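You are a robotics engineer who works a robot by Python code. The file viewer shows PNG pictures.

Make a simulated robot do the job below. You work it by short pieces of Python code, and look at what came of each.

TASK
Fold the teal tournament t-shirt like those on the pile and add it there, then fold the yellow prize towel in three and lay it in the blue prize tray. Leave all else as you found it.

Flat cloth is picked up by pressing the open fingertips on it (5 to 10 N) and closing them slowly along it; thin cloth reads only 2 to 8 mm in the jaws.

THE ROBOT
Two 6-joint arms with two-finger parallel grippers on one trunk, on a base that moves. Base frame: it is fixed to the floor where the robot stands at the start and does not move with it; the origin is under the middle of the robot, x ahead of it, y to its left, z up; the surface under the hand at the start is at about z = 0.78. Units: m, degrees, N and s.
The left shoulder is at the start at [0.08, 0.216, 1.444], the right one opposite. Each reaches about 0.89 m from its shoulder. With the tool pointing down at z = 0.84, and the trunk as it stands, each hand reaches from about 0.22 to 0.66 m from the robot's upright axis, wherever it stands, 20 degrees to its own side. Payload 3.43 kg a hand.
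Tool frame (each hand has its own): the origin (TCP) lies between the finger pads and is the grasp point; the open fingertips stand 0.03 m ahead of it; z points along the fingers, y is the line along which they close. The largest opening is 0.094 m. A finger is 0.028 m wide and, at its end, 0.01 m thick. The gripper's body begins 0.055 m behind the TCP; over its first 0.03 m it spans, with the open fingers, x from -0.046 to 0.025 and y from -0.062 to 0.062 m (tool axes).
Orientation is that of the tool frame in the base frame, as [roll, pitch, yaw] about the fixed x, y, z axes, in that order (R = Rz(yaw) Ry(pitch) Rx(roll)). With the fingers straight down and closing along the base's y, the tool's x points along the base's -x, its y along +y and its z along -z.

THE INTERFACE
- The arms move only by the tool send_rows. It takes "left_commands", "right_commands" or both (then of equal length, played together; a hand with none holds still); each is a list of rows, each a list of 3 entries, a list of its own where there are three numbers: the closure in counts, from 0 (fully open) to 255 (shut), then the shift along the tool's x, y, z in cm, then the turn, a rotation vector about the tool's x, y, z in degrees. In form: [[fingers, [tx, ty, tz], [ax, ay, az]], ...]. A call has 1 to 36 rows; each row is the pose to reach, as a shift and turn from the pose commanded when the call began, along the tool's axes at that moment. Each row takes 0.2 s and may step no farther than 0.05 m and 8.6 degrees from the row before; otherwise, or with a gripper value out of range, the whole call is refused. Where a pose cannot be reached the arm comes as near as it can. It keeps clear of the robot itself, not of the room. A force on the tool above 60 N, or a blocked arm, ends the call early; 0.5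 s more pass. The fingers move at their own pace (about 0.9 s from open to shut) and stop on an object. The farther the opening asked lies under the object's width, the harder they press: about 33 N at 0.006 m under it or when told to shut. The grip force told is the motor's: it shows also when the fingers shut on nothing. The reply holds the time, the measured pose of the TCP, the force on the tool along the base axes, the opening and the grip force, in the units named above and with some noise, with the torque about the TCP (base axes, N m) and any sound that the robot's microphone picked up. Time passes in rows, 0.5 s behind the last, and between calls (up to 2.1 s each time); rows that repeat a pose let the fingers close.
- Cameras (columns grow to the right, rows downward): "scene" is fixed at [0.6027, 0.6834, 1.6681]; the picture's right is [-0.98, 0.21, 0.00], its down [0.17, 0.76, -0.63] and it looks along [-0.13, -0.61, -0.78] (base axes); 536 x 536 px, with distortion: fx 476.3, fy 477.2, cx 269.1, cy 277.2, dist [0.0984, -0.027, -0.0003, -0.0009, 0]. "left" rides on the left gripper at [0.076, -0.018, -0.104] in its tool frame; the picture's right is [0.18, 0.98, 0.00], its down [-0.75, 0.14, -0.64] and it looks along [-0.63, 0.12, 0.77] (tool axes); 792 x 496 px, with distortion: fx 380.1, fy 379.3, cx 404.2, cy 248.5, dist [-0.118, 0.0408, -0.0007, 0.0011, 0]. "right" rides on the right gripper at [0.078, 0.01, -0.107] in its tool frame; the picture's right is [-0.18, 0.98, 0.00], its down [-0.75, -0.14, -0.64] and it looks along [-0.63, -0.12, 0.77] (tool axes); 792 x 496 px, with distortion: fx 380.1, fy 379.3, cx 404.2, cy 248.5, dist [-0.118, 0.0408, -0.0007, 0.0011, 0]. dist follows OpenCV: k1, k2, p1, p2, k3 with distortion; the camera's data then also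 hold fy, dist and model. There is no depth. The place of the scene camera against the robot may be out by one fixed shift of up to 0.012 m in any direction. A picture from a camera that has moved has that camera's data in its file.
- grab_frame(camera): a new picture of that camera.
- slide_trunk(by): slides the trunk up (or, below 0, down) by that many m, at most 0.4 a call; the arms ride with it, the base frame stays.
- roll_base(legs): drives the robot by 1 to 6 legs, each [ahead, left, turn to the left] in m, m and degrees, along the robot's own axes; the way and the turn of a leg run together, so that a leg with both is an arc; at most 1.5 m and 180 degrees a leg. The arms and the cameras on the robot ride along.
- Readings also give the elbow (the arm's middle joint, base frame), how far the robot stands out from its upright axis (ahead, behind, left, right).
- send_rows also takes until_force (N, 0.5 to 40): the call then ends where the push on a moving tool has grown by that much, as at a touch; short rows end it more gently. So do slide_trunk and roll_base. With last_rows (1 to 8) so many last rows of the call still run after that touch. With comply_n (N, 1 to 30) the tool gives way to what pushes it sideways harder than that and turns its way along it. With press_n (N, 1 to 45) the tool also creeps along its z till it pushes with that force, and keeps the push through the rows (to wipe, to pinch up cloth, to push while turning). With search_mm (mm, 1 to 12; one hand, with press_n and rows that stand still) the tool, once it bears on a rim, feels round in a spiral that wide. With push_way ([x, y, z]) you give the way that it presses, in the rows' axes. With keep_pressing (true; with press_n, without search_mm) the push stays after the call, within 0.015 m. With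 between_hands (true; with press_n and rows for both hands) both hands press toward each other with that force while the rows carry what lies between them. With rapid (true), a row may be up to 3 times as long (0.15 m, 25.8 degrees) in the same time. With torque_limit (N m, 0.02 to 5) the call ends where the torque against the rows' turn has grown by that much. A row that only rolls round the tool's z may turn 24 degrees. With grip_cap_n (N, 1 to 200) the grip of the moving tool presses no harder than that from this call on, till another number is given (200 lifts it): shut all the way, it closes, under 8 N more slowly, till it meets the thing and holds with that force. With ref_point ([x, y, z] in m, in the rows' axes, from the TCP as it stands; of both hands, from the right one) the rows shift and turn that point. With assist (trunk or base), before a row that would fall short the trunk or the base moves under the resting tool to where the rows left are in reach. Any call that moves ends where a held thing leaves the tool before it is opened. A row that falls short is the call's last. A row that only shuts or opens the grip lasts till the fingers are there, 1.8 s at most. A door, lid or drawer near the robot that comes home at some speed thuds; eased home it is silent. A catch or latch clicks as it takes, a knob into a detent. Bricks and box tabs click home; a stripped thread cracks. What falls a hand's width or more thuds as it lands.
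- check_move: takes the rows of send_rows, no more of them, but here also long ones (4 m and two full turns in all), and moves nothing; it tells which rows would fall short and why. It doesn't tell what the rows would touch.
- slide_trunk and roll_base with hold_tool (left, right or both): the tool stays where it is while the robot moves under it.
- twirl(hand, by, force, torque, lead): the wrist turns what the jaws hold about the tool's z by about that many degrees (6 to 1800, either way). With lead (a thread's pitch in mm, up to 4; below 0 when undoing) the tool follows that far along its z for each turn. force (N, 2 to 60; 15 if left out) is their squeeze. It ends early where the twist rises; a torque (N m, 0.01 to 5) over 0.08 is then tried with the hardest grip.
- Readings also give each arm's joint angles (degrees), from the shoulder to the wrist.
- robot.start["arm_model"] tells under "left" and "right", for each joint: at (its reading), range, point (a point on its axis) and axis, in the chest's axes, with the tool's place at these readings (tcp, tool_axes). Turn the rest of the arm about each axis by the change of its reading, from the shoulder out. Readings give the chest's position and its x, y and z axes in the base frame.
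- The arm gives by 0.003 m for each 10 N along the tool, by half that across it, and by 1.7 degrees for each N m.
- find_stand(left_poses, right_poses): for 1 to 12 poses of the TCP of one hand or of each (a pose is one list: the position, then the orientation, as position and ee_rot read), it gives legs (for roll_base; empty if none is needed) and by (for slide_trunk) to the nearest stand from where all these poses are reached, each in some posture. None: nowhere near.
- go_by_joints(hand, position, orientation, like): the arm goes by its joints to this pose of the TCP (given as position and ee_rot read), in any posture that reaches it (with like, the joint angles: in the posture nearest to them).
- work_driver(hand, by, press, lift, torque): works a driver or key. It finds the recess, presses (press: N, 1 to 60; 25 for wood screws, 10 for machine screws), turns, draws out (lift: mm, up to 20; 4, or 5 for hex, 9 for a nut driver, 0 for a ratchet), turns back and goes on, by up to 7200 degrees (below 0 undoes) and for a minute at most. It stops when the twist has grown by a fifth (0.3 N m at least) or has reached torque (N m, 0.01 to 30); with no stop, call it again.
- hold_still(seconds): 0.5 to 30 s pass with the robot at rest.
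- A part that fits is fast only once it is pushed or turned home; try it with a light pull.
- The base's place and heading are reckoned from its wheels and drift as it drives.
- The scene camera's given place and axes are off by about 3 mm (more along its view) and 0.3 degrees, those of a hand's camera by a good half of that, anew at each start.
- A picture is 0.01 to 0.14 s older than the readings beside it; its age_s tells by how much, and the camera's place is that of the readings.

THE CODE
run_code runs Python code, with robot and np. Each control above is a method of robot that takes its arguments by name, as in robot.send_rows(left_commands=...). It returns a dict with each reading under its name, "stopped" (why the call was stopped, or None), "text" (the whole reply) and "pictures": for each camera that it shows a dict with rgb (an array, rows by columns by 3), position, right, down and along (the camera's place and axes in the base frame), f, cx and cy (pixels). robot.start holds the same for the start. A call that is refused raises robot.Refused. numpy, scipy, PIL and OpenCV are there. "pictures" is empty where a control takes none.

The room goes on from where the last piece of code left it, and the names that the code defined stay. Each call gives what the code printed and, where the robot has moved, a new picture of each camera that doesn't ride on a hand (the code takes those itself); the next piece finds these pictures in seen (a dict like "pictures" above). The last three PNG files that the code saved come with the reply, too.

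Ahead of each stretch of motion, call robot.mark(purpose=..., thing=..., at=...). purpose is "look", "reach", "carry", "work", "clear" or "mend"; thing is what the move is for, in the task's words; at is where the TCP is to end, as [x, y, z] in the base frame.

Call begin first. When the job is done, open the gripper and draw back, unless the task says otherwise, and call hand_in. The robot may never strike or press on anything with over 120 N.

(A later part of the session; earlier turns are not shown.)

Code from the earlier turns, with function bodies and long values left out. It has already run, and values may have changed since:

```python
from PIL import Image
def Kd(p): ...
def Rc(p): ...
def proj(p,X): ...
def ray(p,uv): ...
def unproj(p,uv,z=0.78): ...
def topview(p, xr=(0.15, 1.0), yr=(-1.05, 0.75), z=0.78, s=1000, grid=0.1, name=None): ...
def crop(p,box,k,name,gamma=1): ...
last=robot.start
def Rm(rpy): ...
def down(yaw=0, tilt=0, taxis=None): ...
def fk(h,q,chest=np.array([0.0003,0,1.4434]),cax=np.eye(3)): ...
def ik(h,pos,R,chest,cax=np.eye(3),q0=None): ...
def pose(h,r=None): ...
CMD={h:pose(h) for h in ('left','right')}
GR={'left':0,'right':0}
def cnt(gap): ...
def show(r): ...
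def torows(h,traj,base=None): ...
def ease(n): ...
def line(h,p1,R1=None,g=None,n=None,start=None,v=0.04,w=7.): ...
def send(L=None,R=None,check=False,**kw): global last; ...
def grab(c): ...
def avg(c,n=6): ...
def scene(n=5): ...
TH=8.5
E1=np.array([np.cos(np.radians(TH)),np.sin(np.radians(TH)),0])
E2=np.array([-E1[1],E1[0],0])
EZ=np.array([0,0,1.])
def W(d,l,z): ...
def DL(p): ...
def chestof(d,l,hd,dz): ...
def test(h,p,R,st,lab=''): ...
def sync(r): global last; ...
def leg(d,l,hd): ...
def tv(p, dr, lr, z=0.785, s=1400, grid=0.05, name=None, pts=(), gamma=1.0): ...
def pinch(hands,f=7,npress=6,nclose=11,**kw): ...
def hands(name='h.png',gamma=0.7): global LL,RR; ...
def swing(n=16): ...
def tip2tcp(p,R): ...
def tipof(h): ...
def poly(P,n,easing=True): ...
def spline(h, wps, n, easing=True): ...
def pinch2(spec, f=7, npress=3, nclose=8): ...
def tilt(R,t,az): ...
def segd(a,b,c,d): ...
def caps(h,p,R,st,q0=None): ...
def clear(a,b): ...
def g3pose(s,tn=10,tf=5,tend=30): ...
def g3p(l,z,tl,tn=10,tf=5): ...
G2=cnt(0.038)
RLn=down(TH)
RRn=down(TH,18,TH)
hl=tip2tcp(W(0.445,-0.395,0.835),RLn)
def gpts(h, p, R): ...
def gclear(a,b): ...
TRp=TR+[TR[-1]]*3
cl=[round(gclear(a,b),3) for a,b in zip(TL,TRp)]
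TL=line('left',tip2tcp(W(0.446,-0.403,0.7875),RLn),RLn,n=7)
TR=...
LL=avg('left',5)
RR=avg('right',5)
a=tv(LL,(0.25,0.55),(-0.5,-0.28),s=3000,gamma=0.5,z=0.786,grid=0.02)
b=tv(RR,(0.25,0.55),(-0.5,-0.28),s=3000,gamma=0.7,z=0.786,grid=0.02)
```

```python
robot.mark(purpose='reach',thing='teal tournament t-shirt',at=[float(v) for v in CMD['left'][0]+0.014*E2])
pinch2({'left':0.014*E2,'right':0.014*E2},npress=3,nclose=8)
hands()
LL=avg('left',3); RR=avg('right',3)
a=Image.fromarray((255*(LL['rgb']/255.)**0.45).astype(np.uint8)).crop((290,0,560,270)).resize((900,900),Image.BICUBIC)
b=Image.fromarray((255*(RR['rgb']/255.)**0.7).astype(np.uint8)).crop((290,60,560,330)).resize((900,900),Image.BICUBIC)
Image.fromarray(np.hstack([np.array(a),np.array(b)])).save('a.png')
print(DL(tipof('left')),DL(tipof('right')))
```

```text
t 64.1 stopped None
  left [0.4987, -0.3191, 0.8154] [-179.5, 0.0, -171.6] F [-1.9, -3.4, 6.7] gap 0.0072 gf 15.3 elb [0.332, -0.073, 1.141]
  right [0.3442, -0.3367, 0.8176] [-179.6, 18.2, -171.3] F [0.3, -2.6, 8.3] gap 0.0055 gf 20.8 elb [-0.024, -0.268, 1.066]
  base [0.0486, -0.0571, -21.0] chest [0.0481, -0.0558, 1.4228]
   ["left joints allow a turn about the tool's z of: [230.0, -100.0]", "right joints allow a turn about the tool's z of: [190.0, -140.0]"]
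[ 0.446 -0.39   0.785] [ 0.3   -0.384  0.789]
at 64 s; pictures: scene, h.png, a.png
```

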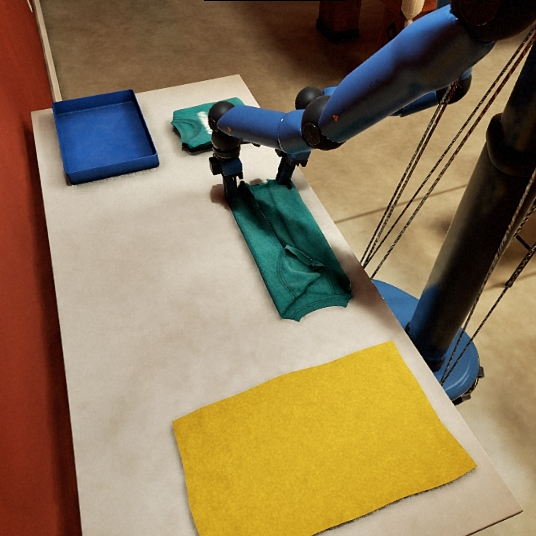

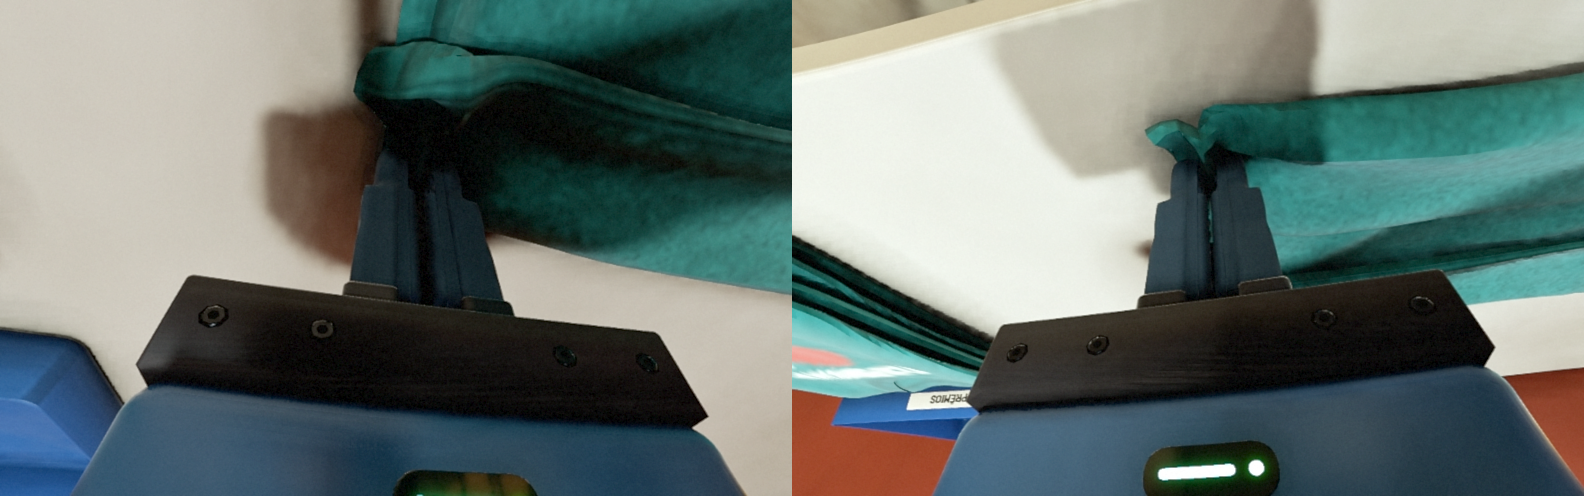

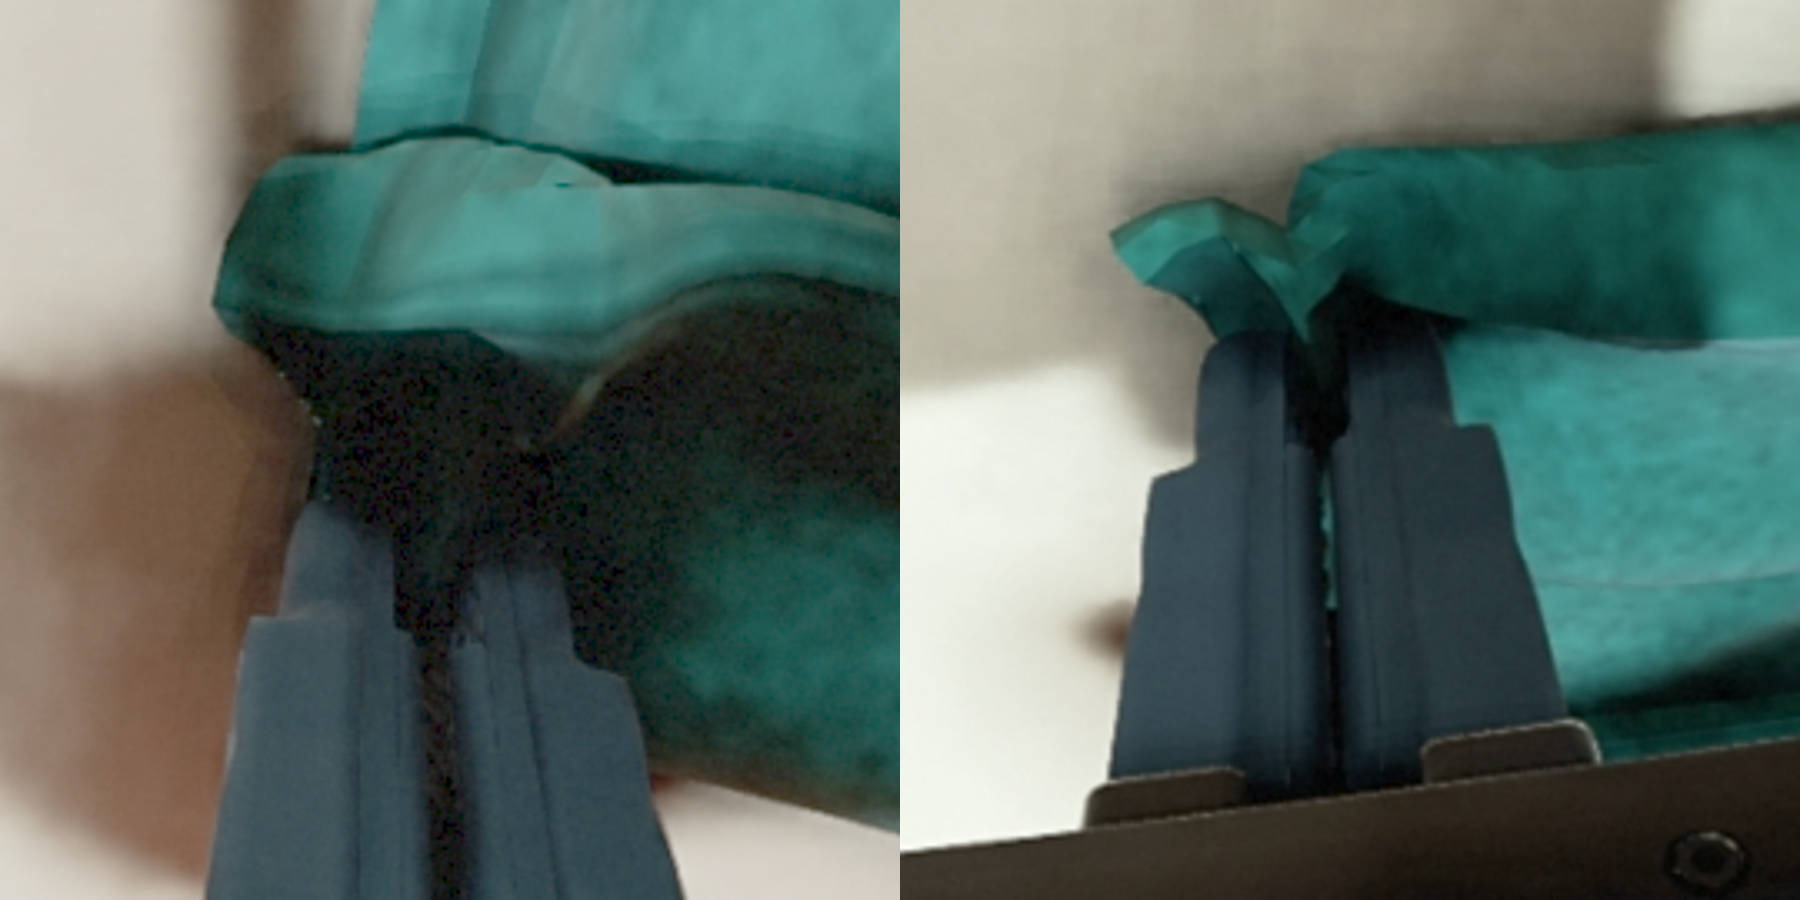

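```python
tl=DL(tipof('left')); tr=DL(tipof('right'))
def g3rows(path):
    TL=[];TR=[]
    for dl,_,z,t in path:
        RL=tilt(down(TH),t,TH-90); RR_=tilt(down(TH,18,TH),t,TH-90)
        TL.append((tip2tcp(W(0.447,dl-0.003,z),RL),RL,255)); TR.append((tip2tcp(W(0.299,dl+0.003,z+0.003),RR_),RR_,255))
    return TL,TR
TL,TR=g3rows(poly([[-0.387,0,0.786,0],[-0.377,0,0.83,3],[-0.35,0,0.89,8],[-0.305,0,0.933,12]],9))
c=send(TL,TR,check=True)
if 'every row' in c['text']:
    robot.mark(purpose='work',thing='teal tournament t-shirt',at=[float(v) for v in TL[-1][0]])
    send(TL,TR); hands()
    S=scene(); crop(S,(190,120,370,335),5,'b.png',0.7)
    tv(S,(0.2,0.65),(-0.55,0.2),name='c.png',z=0.786,s=1800)
```

```text
every row is in reach
t 67.3 stopped None
  left [0.4861, -0.2325, 0.9598] [-168.5, 0.2, -171.4] F [-0.2, -0.8, 1.5] gap 0.0049 gf 32.6 elb [0.2729, 0.037, 1.075]
  right [0.3302, -0.2495, 0.9619] [-167.8, 17.2, -168.0] F [0.2, 0.9, 1.0] gap 0.0052 gf 19.9 elb [-0.032, -0.31, 1.068]
  base [0.0486, -0.0571, -21.0] chest [0.0493, -0.0558, 1.4227]
   ["left joints allow a turn about the tool's z of: [230.0, -110.0]", "right joints allow a turn about the tool's z of: [160.0, -170.0]"]
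at 68 s; pictures: scene, h.png, b.png, c.png
```

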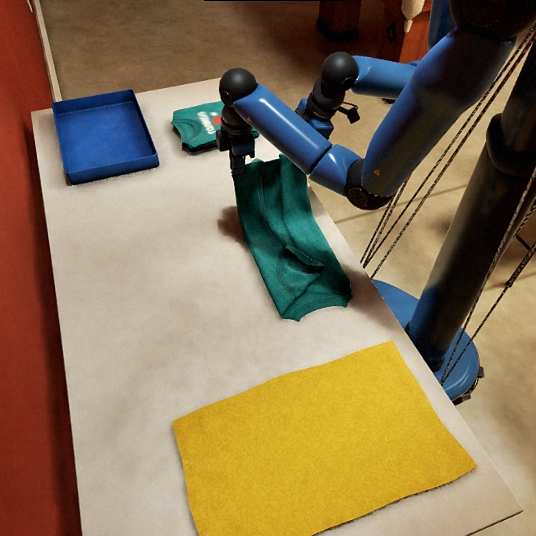

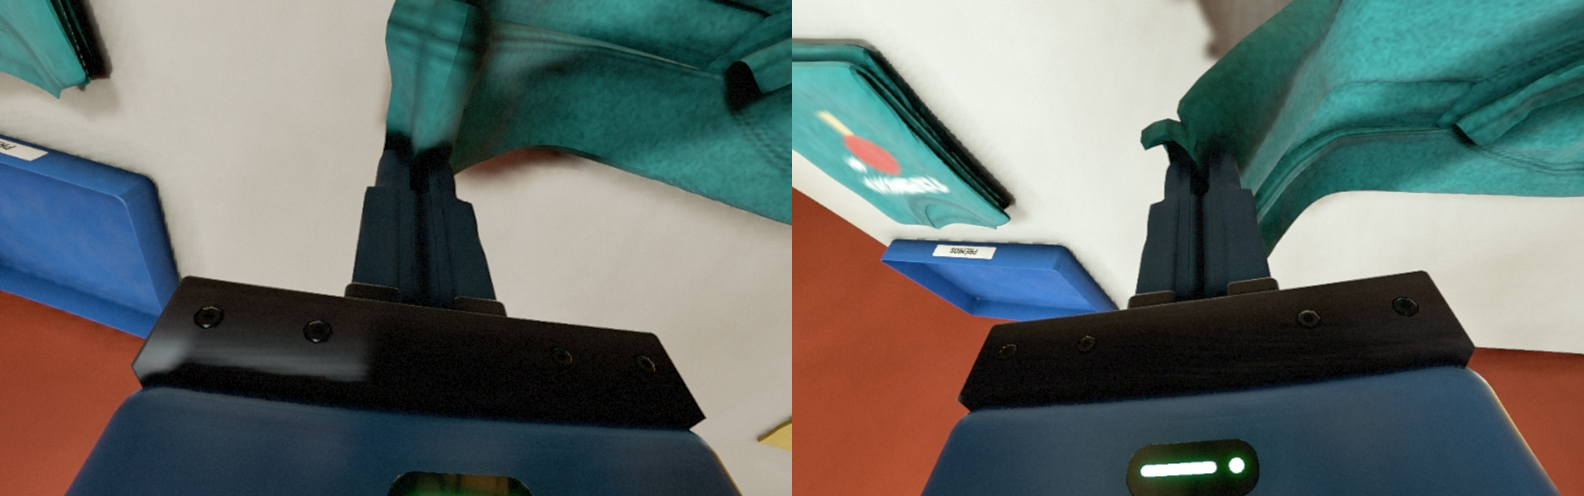

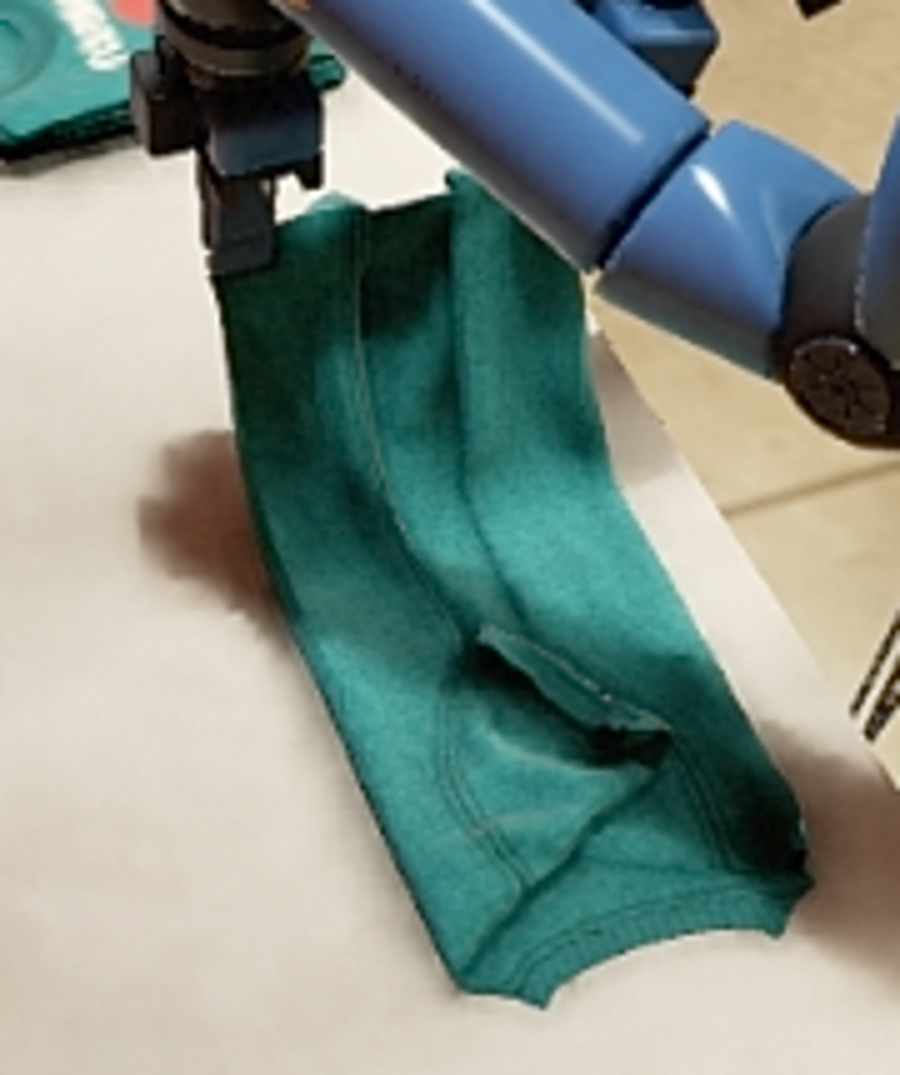

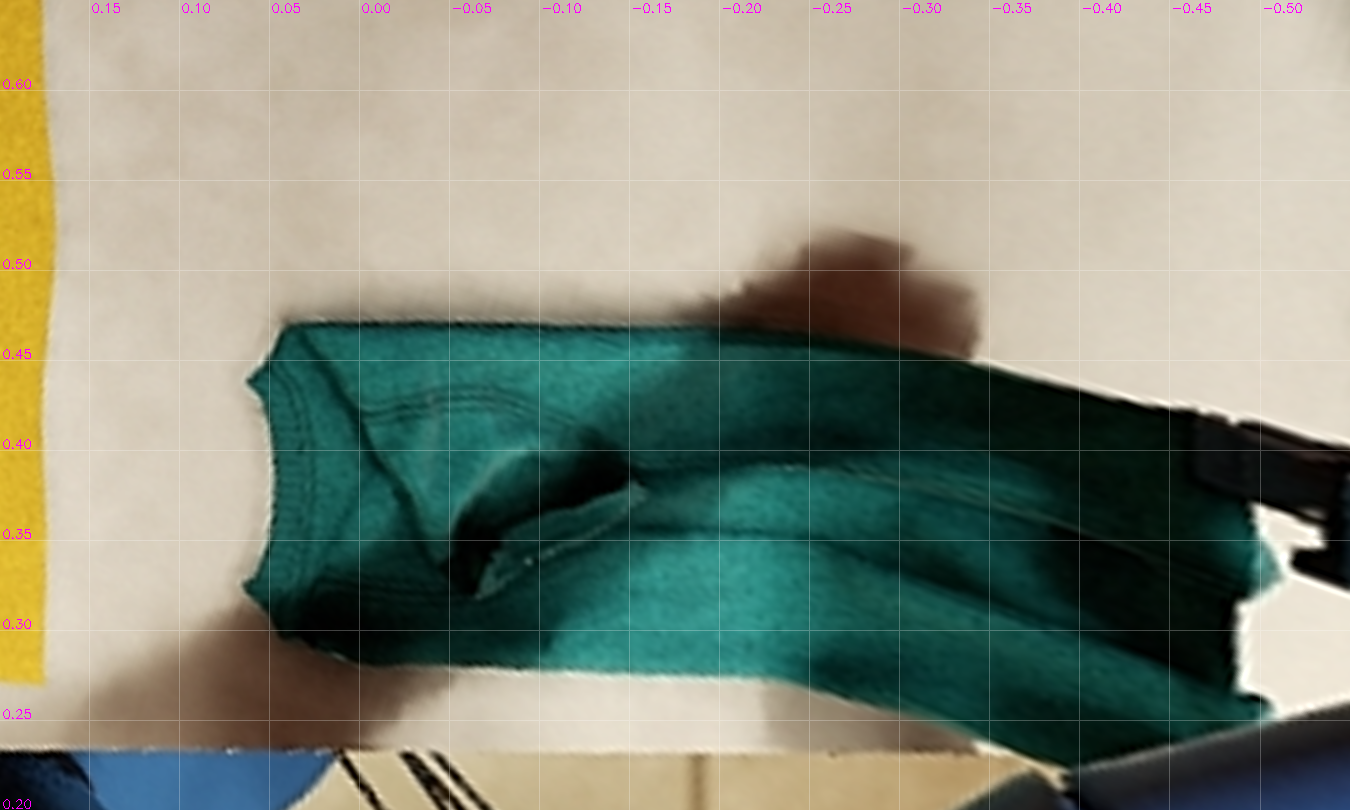

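```python
x,y,a=last['robot x, y, heading']; b=DL(np.array([x,y,0])); print(b,a)
robot.mark(purpose='work',thing='teal tournament t-shirt',at=[float(v) for v in CMD['left'][0]+0.225*E2])
sync(robot.roll_base(legs=[leg(b[0],b[1]+0.225,a-TH)]))
print(DL(tipof('left')),DL(tipof('right')))
hands()
S=scene(); crop(S,(190,120,370,335),5,'b.png',0.7)
tv(S,(0.2,0.65),(-0.55,0.2),name='c.png',z=0.786,s=1800)
```

```text
[ 0.04  -0.064  0.   ] -21.0
t 70.3 stopped None
  left [0.4556, -0.0167, 0.9595] [-168.3, 0.0, -171.5] F [-0.6, -0.6, 1.4] gap 0.0049 gf 32.9 elb [0.243, 0.253, 1.075]
  right [0.2997, -0.0334, 0.9619] [-167.8, 17.2, -168.1] F [-0.4, 0.5, 0.5] gap 0.0052 gf 19.7 elb [-0.062, -0.093, 1.068]
  base [0.0217, 0.1607, -21.2] chest [0.0193, 0.161, 1.4227]
[ 0.448 -0.09   0.93 ] [ 0.301 -0.083  0.934]
at 70 s; pictures: scene, h.png, b.png, c.png
```

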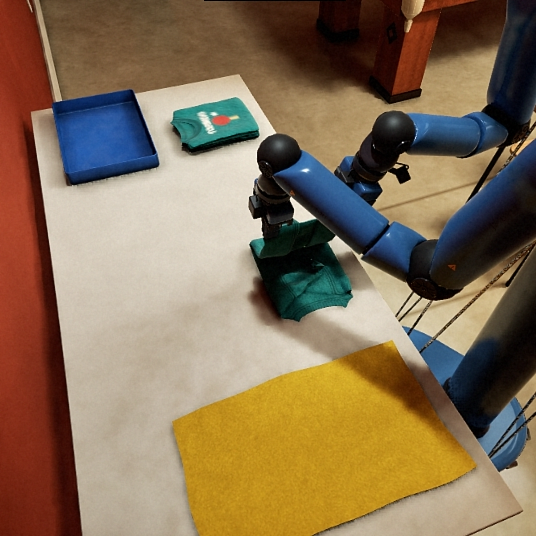

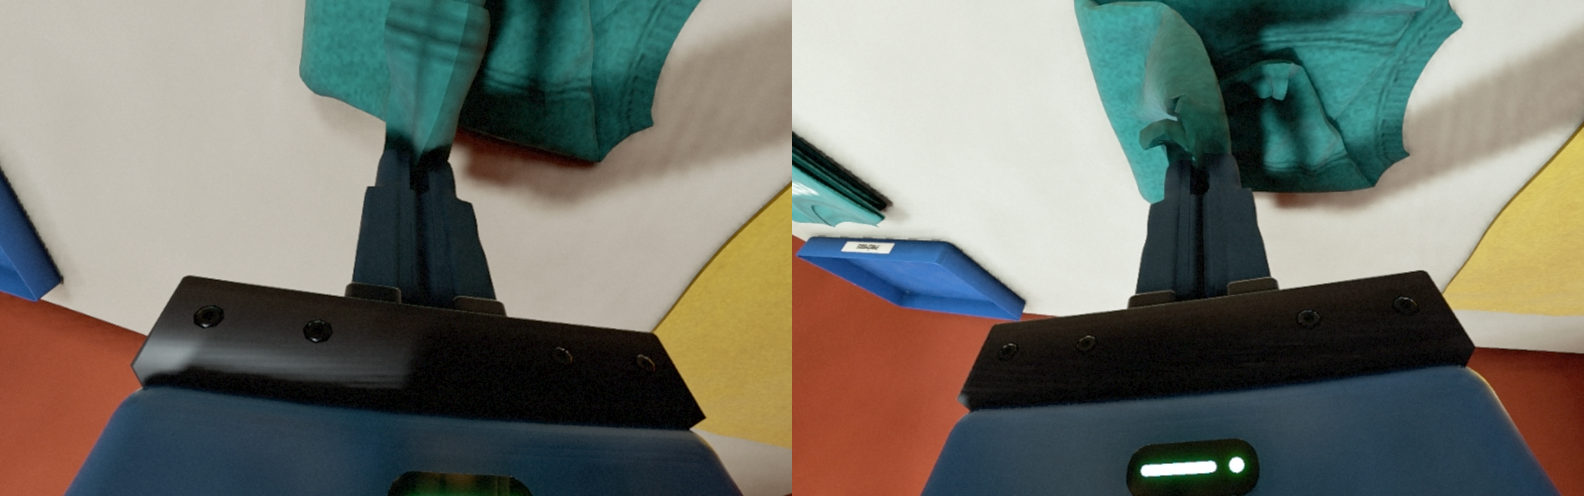

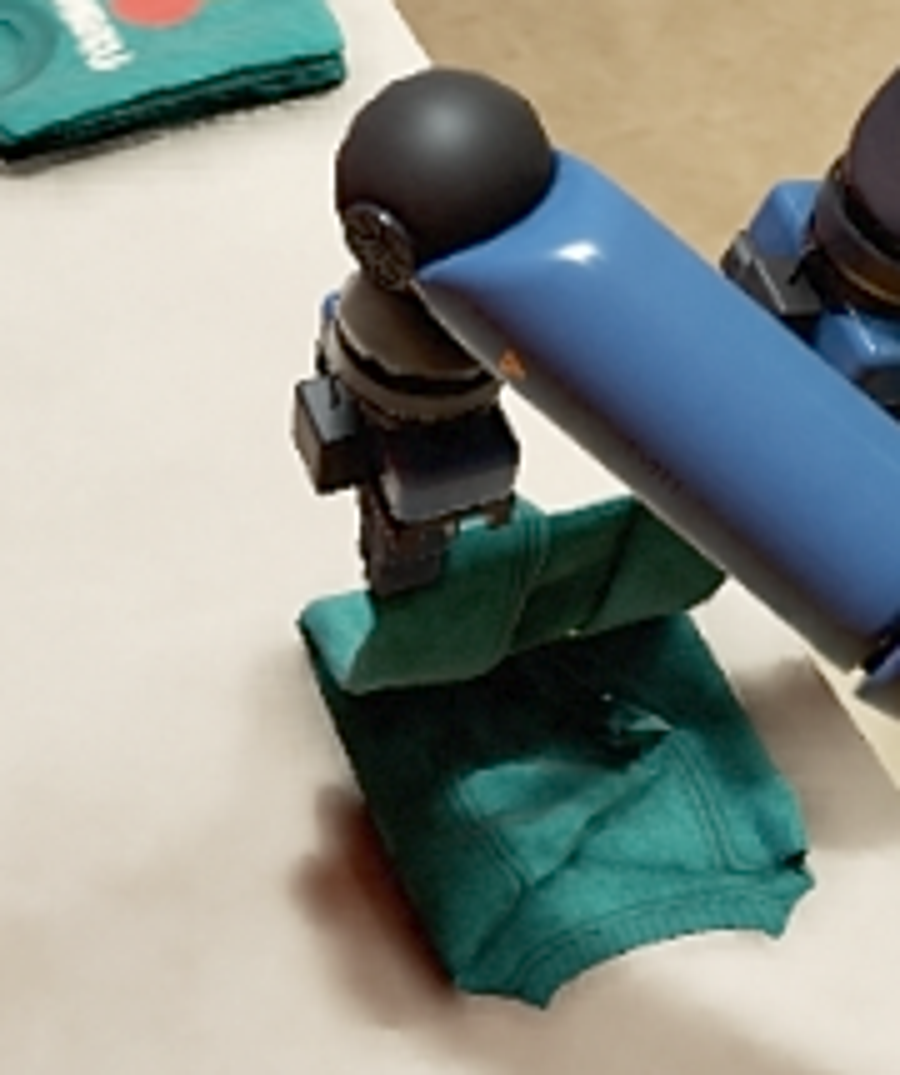

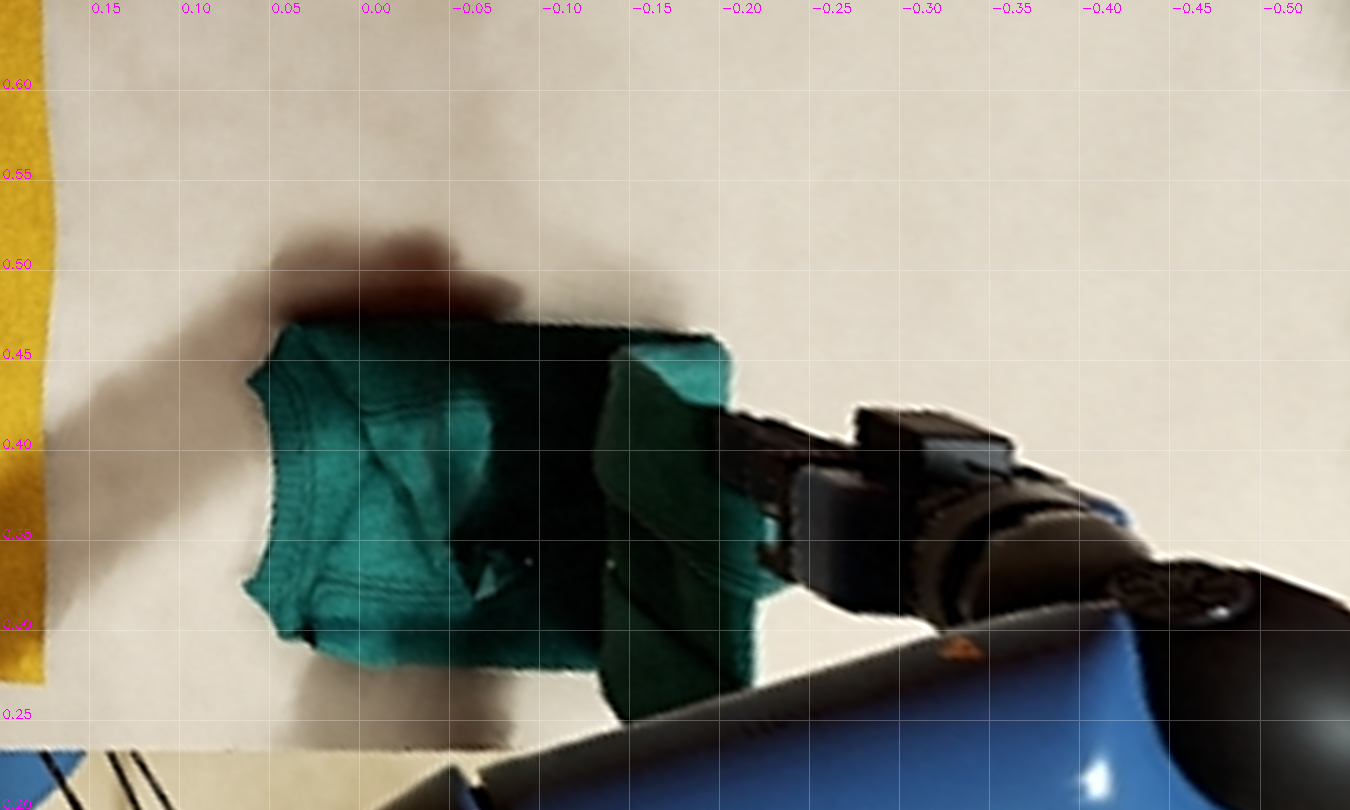

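```python
a=tv(LL,(0.25,0.55),(-0.25,0.12),s=2200,gamma=0.6,z=0.784,grid=0.02); b=tv(RR,(0.25,0.55),(-0.25,0.12),s=2200,gamma=0.6,z=0.784,grid=0.02); Image.fromarray(np.hstack([a,b])).save('b.png')
```

```text
at 70 s; pictures: b.png
```

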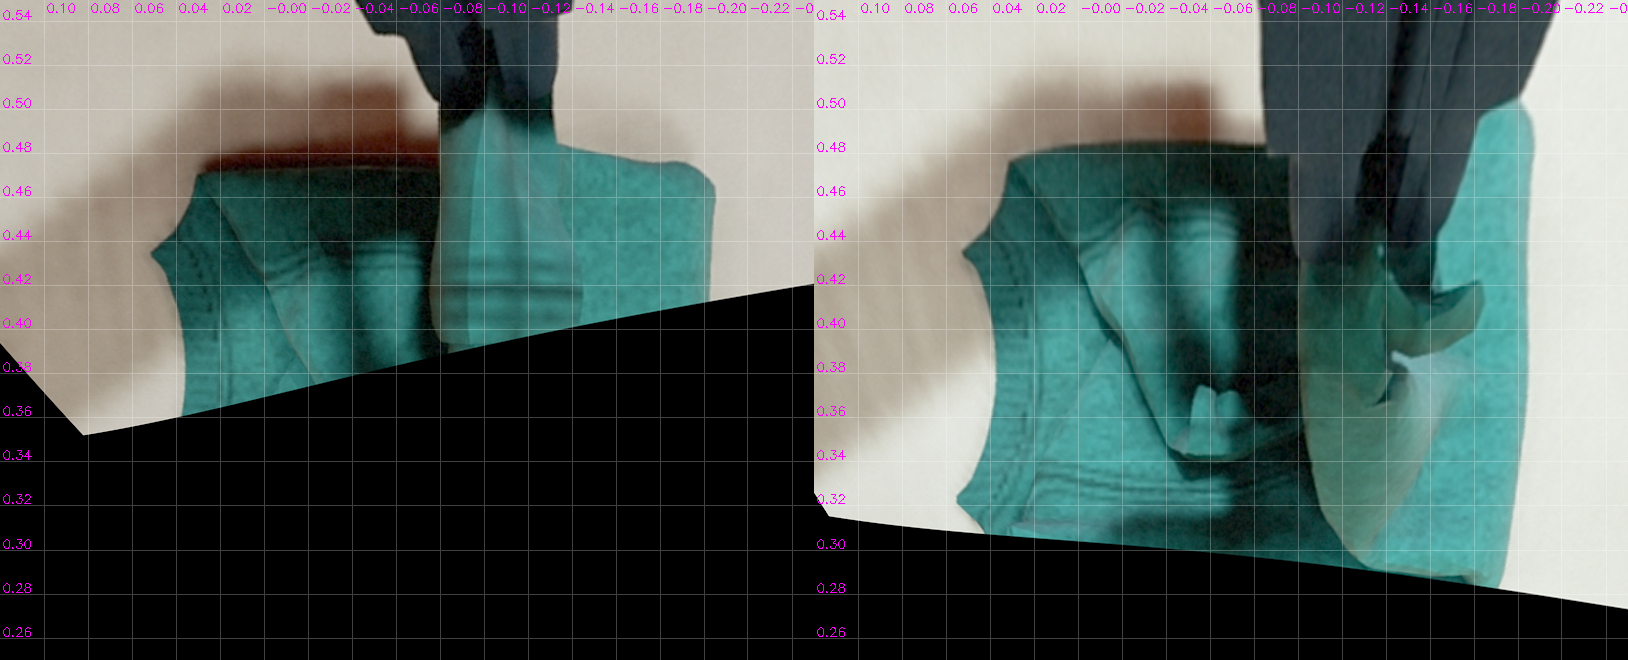

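```python
TL,TR=g3rows(poly([[-0.087,0,0.931,12],[-0.05,0,0.897,16],[-0.021,0,0.845,21],[-0.011,0,0.803,24]],10))
TL=[(p+0.004*E1*(i+1)/10,R,g) for i,(p,R,g) in enumerate(TL)]; TR=[(p+0.004*E1*(i+1)/10,R,g) for i,(p,R,g) in enumerate(TR)]
c=send(TL,TR,check=True)
if 'every row' in c['text']:
    robot.mark(purpose='work',thing='teal tournament t-shirt',at=[float(v) for v in TL[-1][0]])
    send(TL,TR); hands()
    S=scene(); crop(S,(220,190,380,335),6,'b.png',0.6)
    a=tv(LL,(0.25,0.55),(-0.25,0.12),s=2200,gamma=0.6,z=0.79,grid=0.02); b=tv(RR,(0.25,0.55),(-0.25,0.12),s=2200,gamma=0.6,z=0.79,grid=0.02); Image.fromarray(np.hstack([a,b])).save('c.png')
```

```text
right hand would fall short: row 9, 10 (row 9: the arm would meet the robot's body; short by 0.013 m and 1.0 degrees; no clear posture reaches the last pose from here; it does with the base 0.0 m ahead and 0.1 to the left; it does with the tool turned by [-2.0, 14.0, -6.0] degrees about the base axes; with assist the robot looks for a place from which the rows are in reach)
at 70 s; pictures: scene
```

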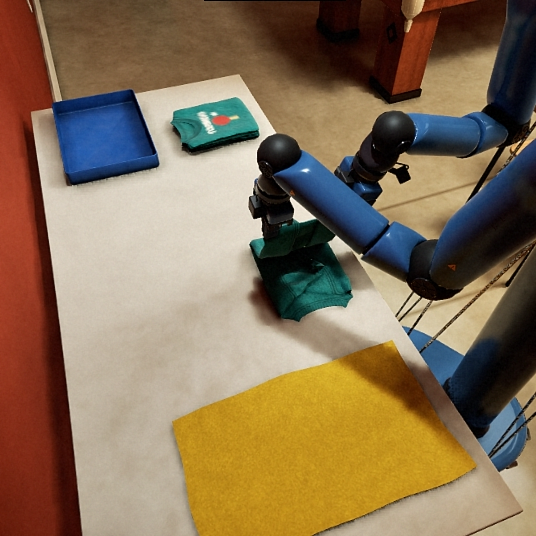

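```python
for tend in (16,10,4):
    TL,TR=g3rows(poly([[-0.087,0,0.931,12],[-0.05,0,0.897,(12*2+tend)/3],[-0.021,0,0.845,(12+2*tend)/3],[-0.011,0,0.803,tend]],10))
    eL,eR=g3rows([[0.005,0,0.802,2],[0.03,0,0.80,-5],[0.035,0,0.83,-5]])
    print(tend); send(TL+eL,TR+eR,check=True)
```

```text
16
every row is in reach
10
every row is in reach
4
every row is in reach
at 70 s; pictures: scene
```

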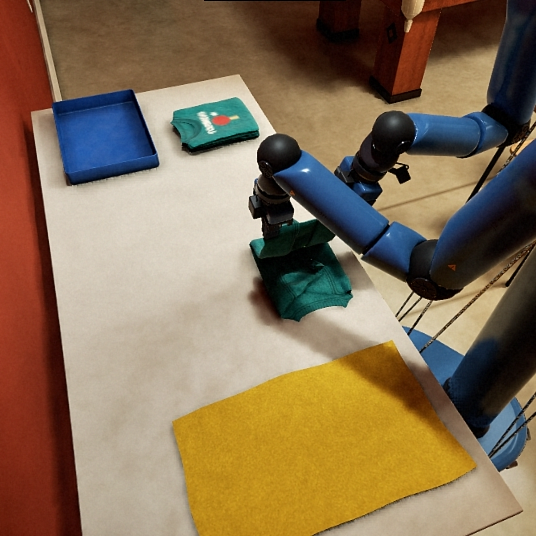

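```python
TL,TR=g3rows(poly([[-0.087,0,0.931,12],[-0.05,0,0.897,13],[-0.021,0,0.845,14],[-0.011,0,0.803,14]],10))
TL=[(p+0.004*E1*(i+1)/10,R,g) for i,(p,R,g) in enumerate(TL)]; TR=[(p+0.004*E1*(i+1)/10,R,g) for i,(p,R,g) in enumerate(TR)]
c=send(TL,TR,check=True)
if 'every row' in c['text']:
    robot.mark(purpose='work',thing='teal tournament t-shirt',at=[float(v) for v in TL[-1][0]])
    send(TL,TR); hands()
    S=scene(); crop(S,(220,190,380,335),6,'b.png',0.6)
    a=tv(LL,(0.25,0.55),(-0.25,0.12),s=2200,gamma=0.6,z=0.79,grid=0.02); b=tv(RR,(0.25,0.55),(-0.25,0.12),s=2200,gamma=0.6,z=0.79,grid=0.02); Image.fromarray(np.hstack([a,b])).save('c.png')
```

```text
every row is in reach
t 72.8 stopped None
  left [0.447, 0.06, 0.8326] [-165.8, -0.2, -171.5] F [-0.4, -0.7, 2.9] gap 0.0046 gf 32.9 elb [0.195, 0.313, 1.06]
  right [0.291, 0.0416, 0.8343] [-165.5, 17.5, -167.1] F [0.2, 0.6, 1.4] gap 0.0052 gf 19.9 elb [-0.036, -0.107, 1.064]
  base [0.0217, 0.1605, -21.2] chest [0.0191, 0.1603, 1.4228]
   ["left joints allow a turn about the tool's z of: [220.0, -120.0]", "right joints allow a turn about the tool's z of: [140.0, -200.0]"]
at 73 s; pictures: scene, h.png, b.png, c.png
```

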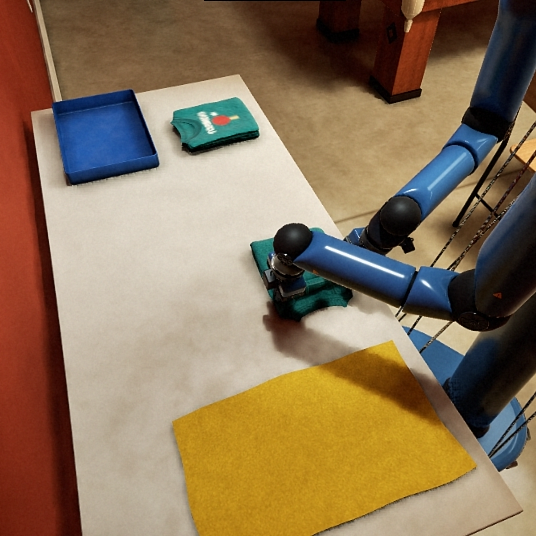

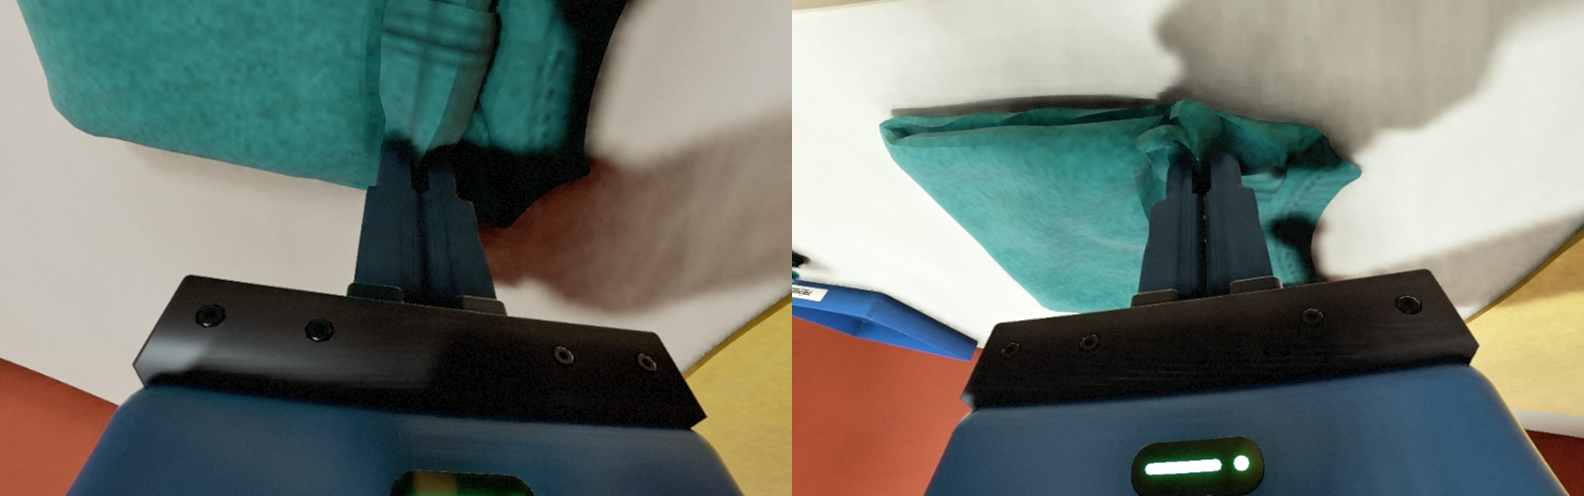

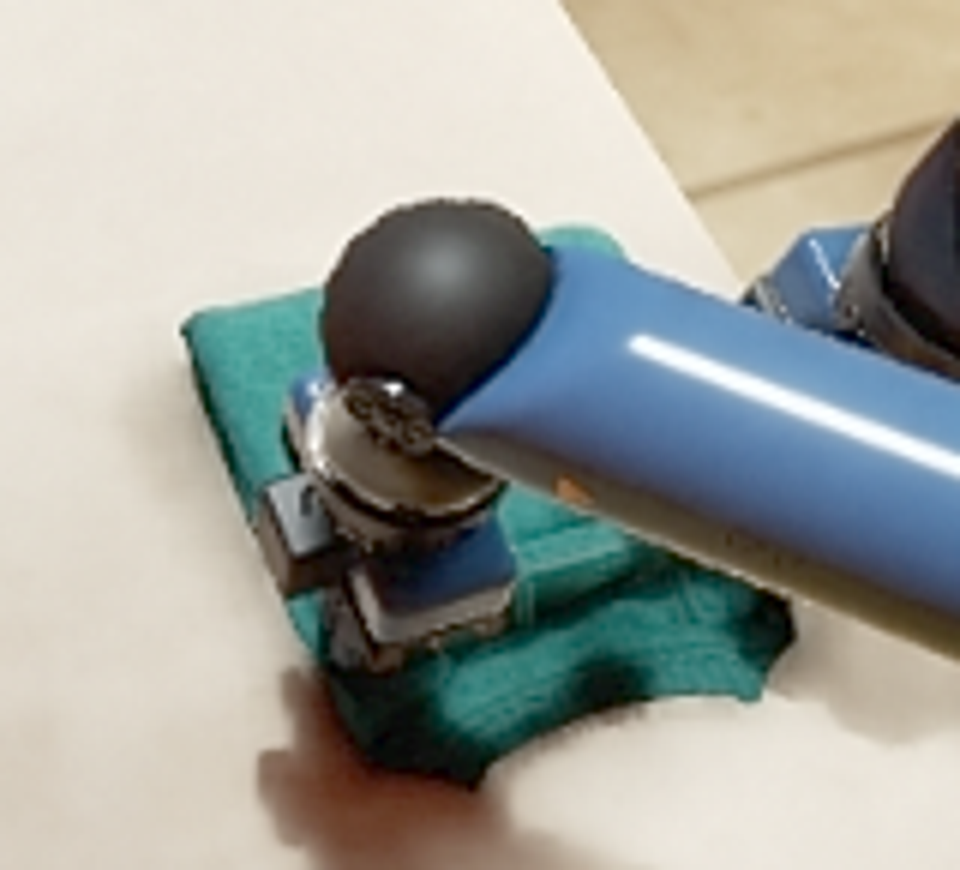

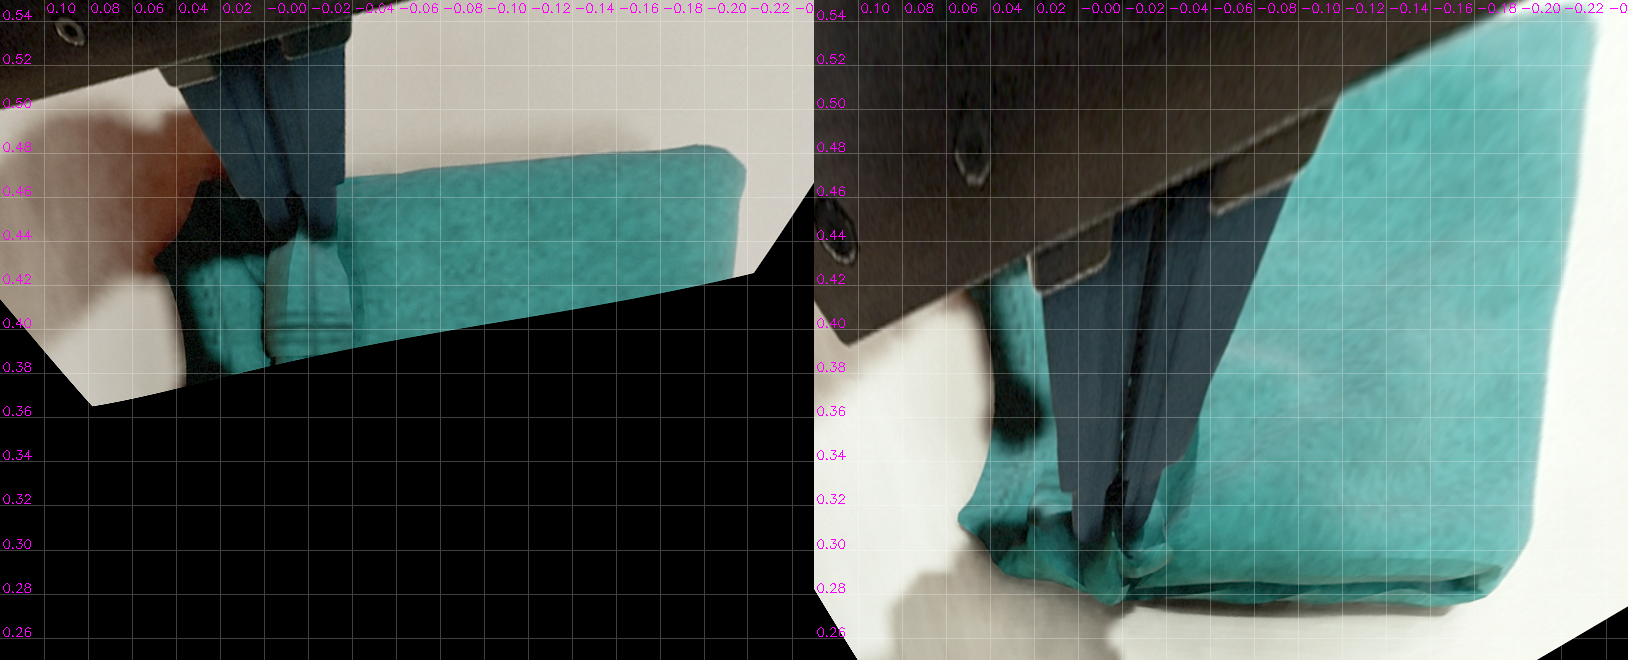

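```python
G1=cnt(0.028); G3_=cnt(0.045)
def both(l,z,t,dl=0.451,dr=0.303,tn=18):
    RL=tilt(down(TH),t,TH-90); RR_=tilt(down(TH,tn,TH),t,TH-90)
    return (tip2tcp(W(dl,l-0.003,z),RL),RL),(tip2tcp(W(dr,l+0.003,z+0.003),RR_),RR_)
wps=[(both(-0.006,0.800,6),G1),(both(0.012,0.797,0),G1),(both(0.036,0.796,-5),G1),(both(0.036,0.825,-5),G1),(both(-0.02,0.858,-2),G3_),(both(-0.16,0.862,0),G3_)]
T={}
for i,h in enumerate(('left','right')):
    p,R=CMD[h]
    T[h]=[(p,R,cnt(0.016)),(p+0.001*EZ,R,G1)]+spline(h,[(w[0][i][0],w[0][i][1],w[1]) for w in wps[:3]],7,easing=False)
    sv=(CMD[h],GR[h]); CMD[h]=T[h][-1][:2]; GR[h]=G1
    T[h]+=spline(h,[(w[0][i][0],w[0][i][1],w[1]) for w in wps[3:]],9)
    CMD[h],GR[h]=sv
c=send(T['left'],T['right'],check=True)
if 'every row' in c['text']:
    robot.mark(purpose='clear',thing='teal tournament t-shirt',at=[float(v) for v in T['left'][-1][0]])
    send(T['left'],T['right']); hands()
    S=scene(); crop(S,(220,190,380,335),6,'b.png',0.6)
    a=tv(LL,(0.25,0.55),(-0.25,0.12),s=2200,gamma=0.6,z=0.795,grid=0.02); b=tv(RR,(0.25,0.55),(-0.25,0.12),s=2200,gamma=0.6,z=0.795,grid=0.02); Image.fromarray(np.hstack([a,b])).save('c.png')
```

```text
every row is in reach
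t 78.2 stopped None
  left [0.4703, -0.0942, 0.8915] [179.9, -0.1, -171.5] F [-0.9, 0.3, 0.5] gap 0.0447 gf 0.0 elb [0.287, 0.167, 1.12]
  right [0.3137, -0.1128, 0.8936] [179.9, 17.9, -171.6] F [-0.3, 0.3, -0.6] gap 0.0455 gf 0.2 elb [-0.06, -0.053, 1.067]
  base [0.0217, 0.1605, -21.2] chest [0.0193, 0.1602, 1.4227]
   ["left joints allow a turn about the tool's z of: [230.0, -100.0]", "right joints allow a turn about the tool's z of: [190.0, -150.0]"]
at 78 s; pictures: scene, h.png, b.png, c.png
```

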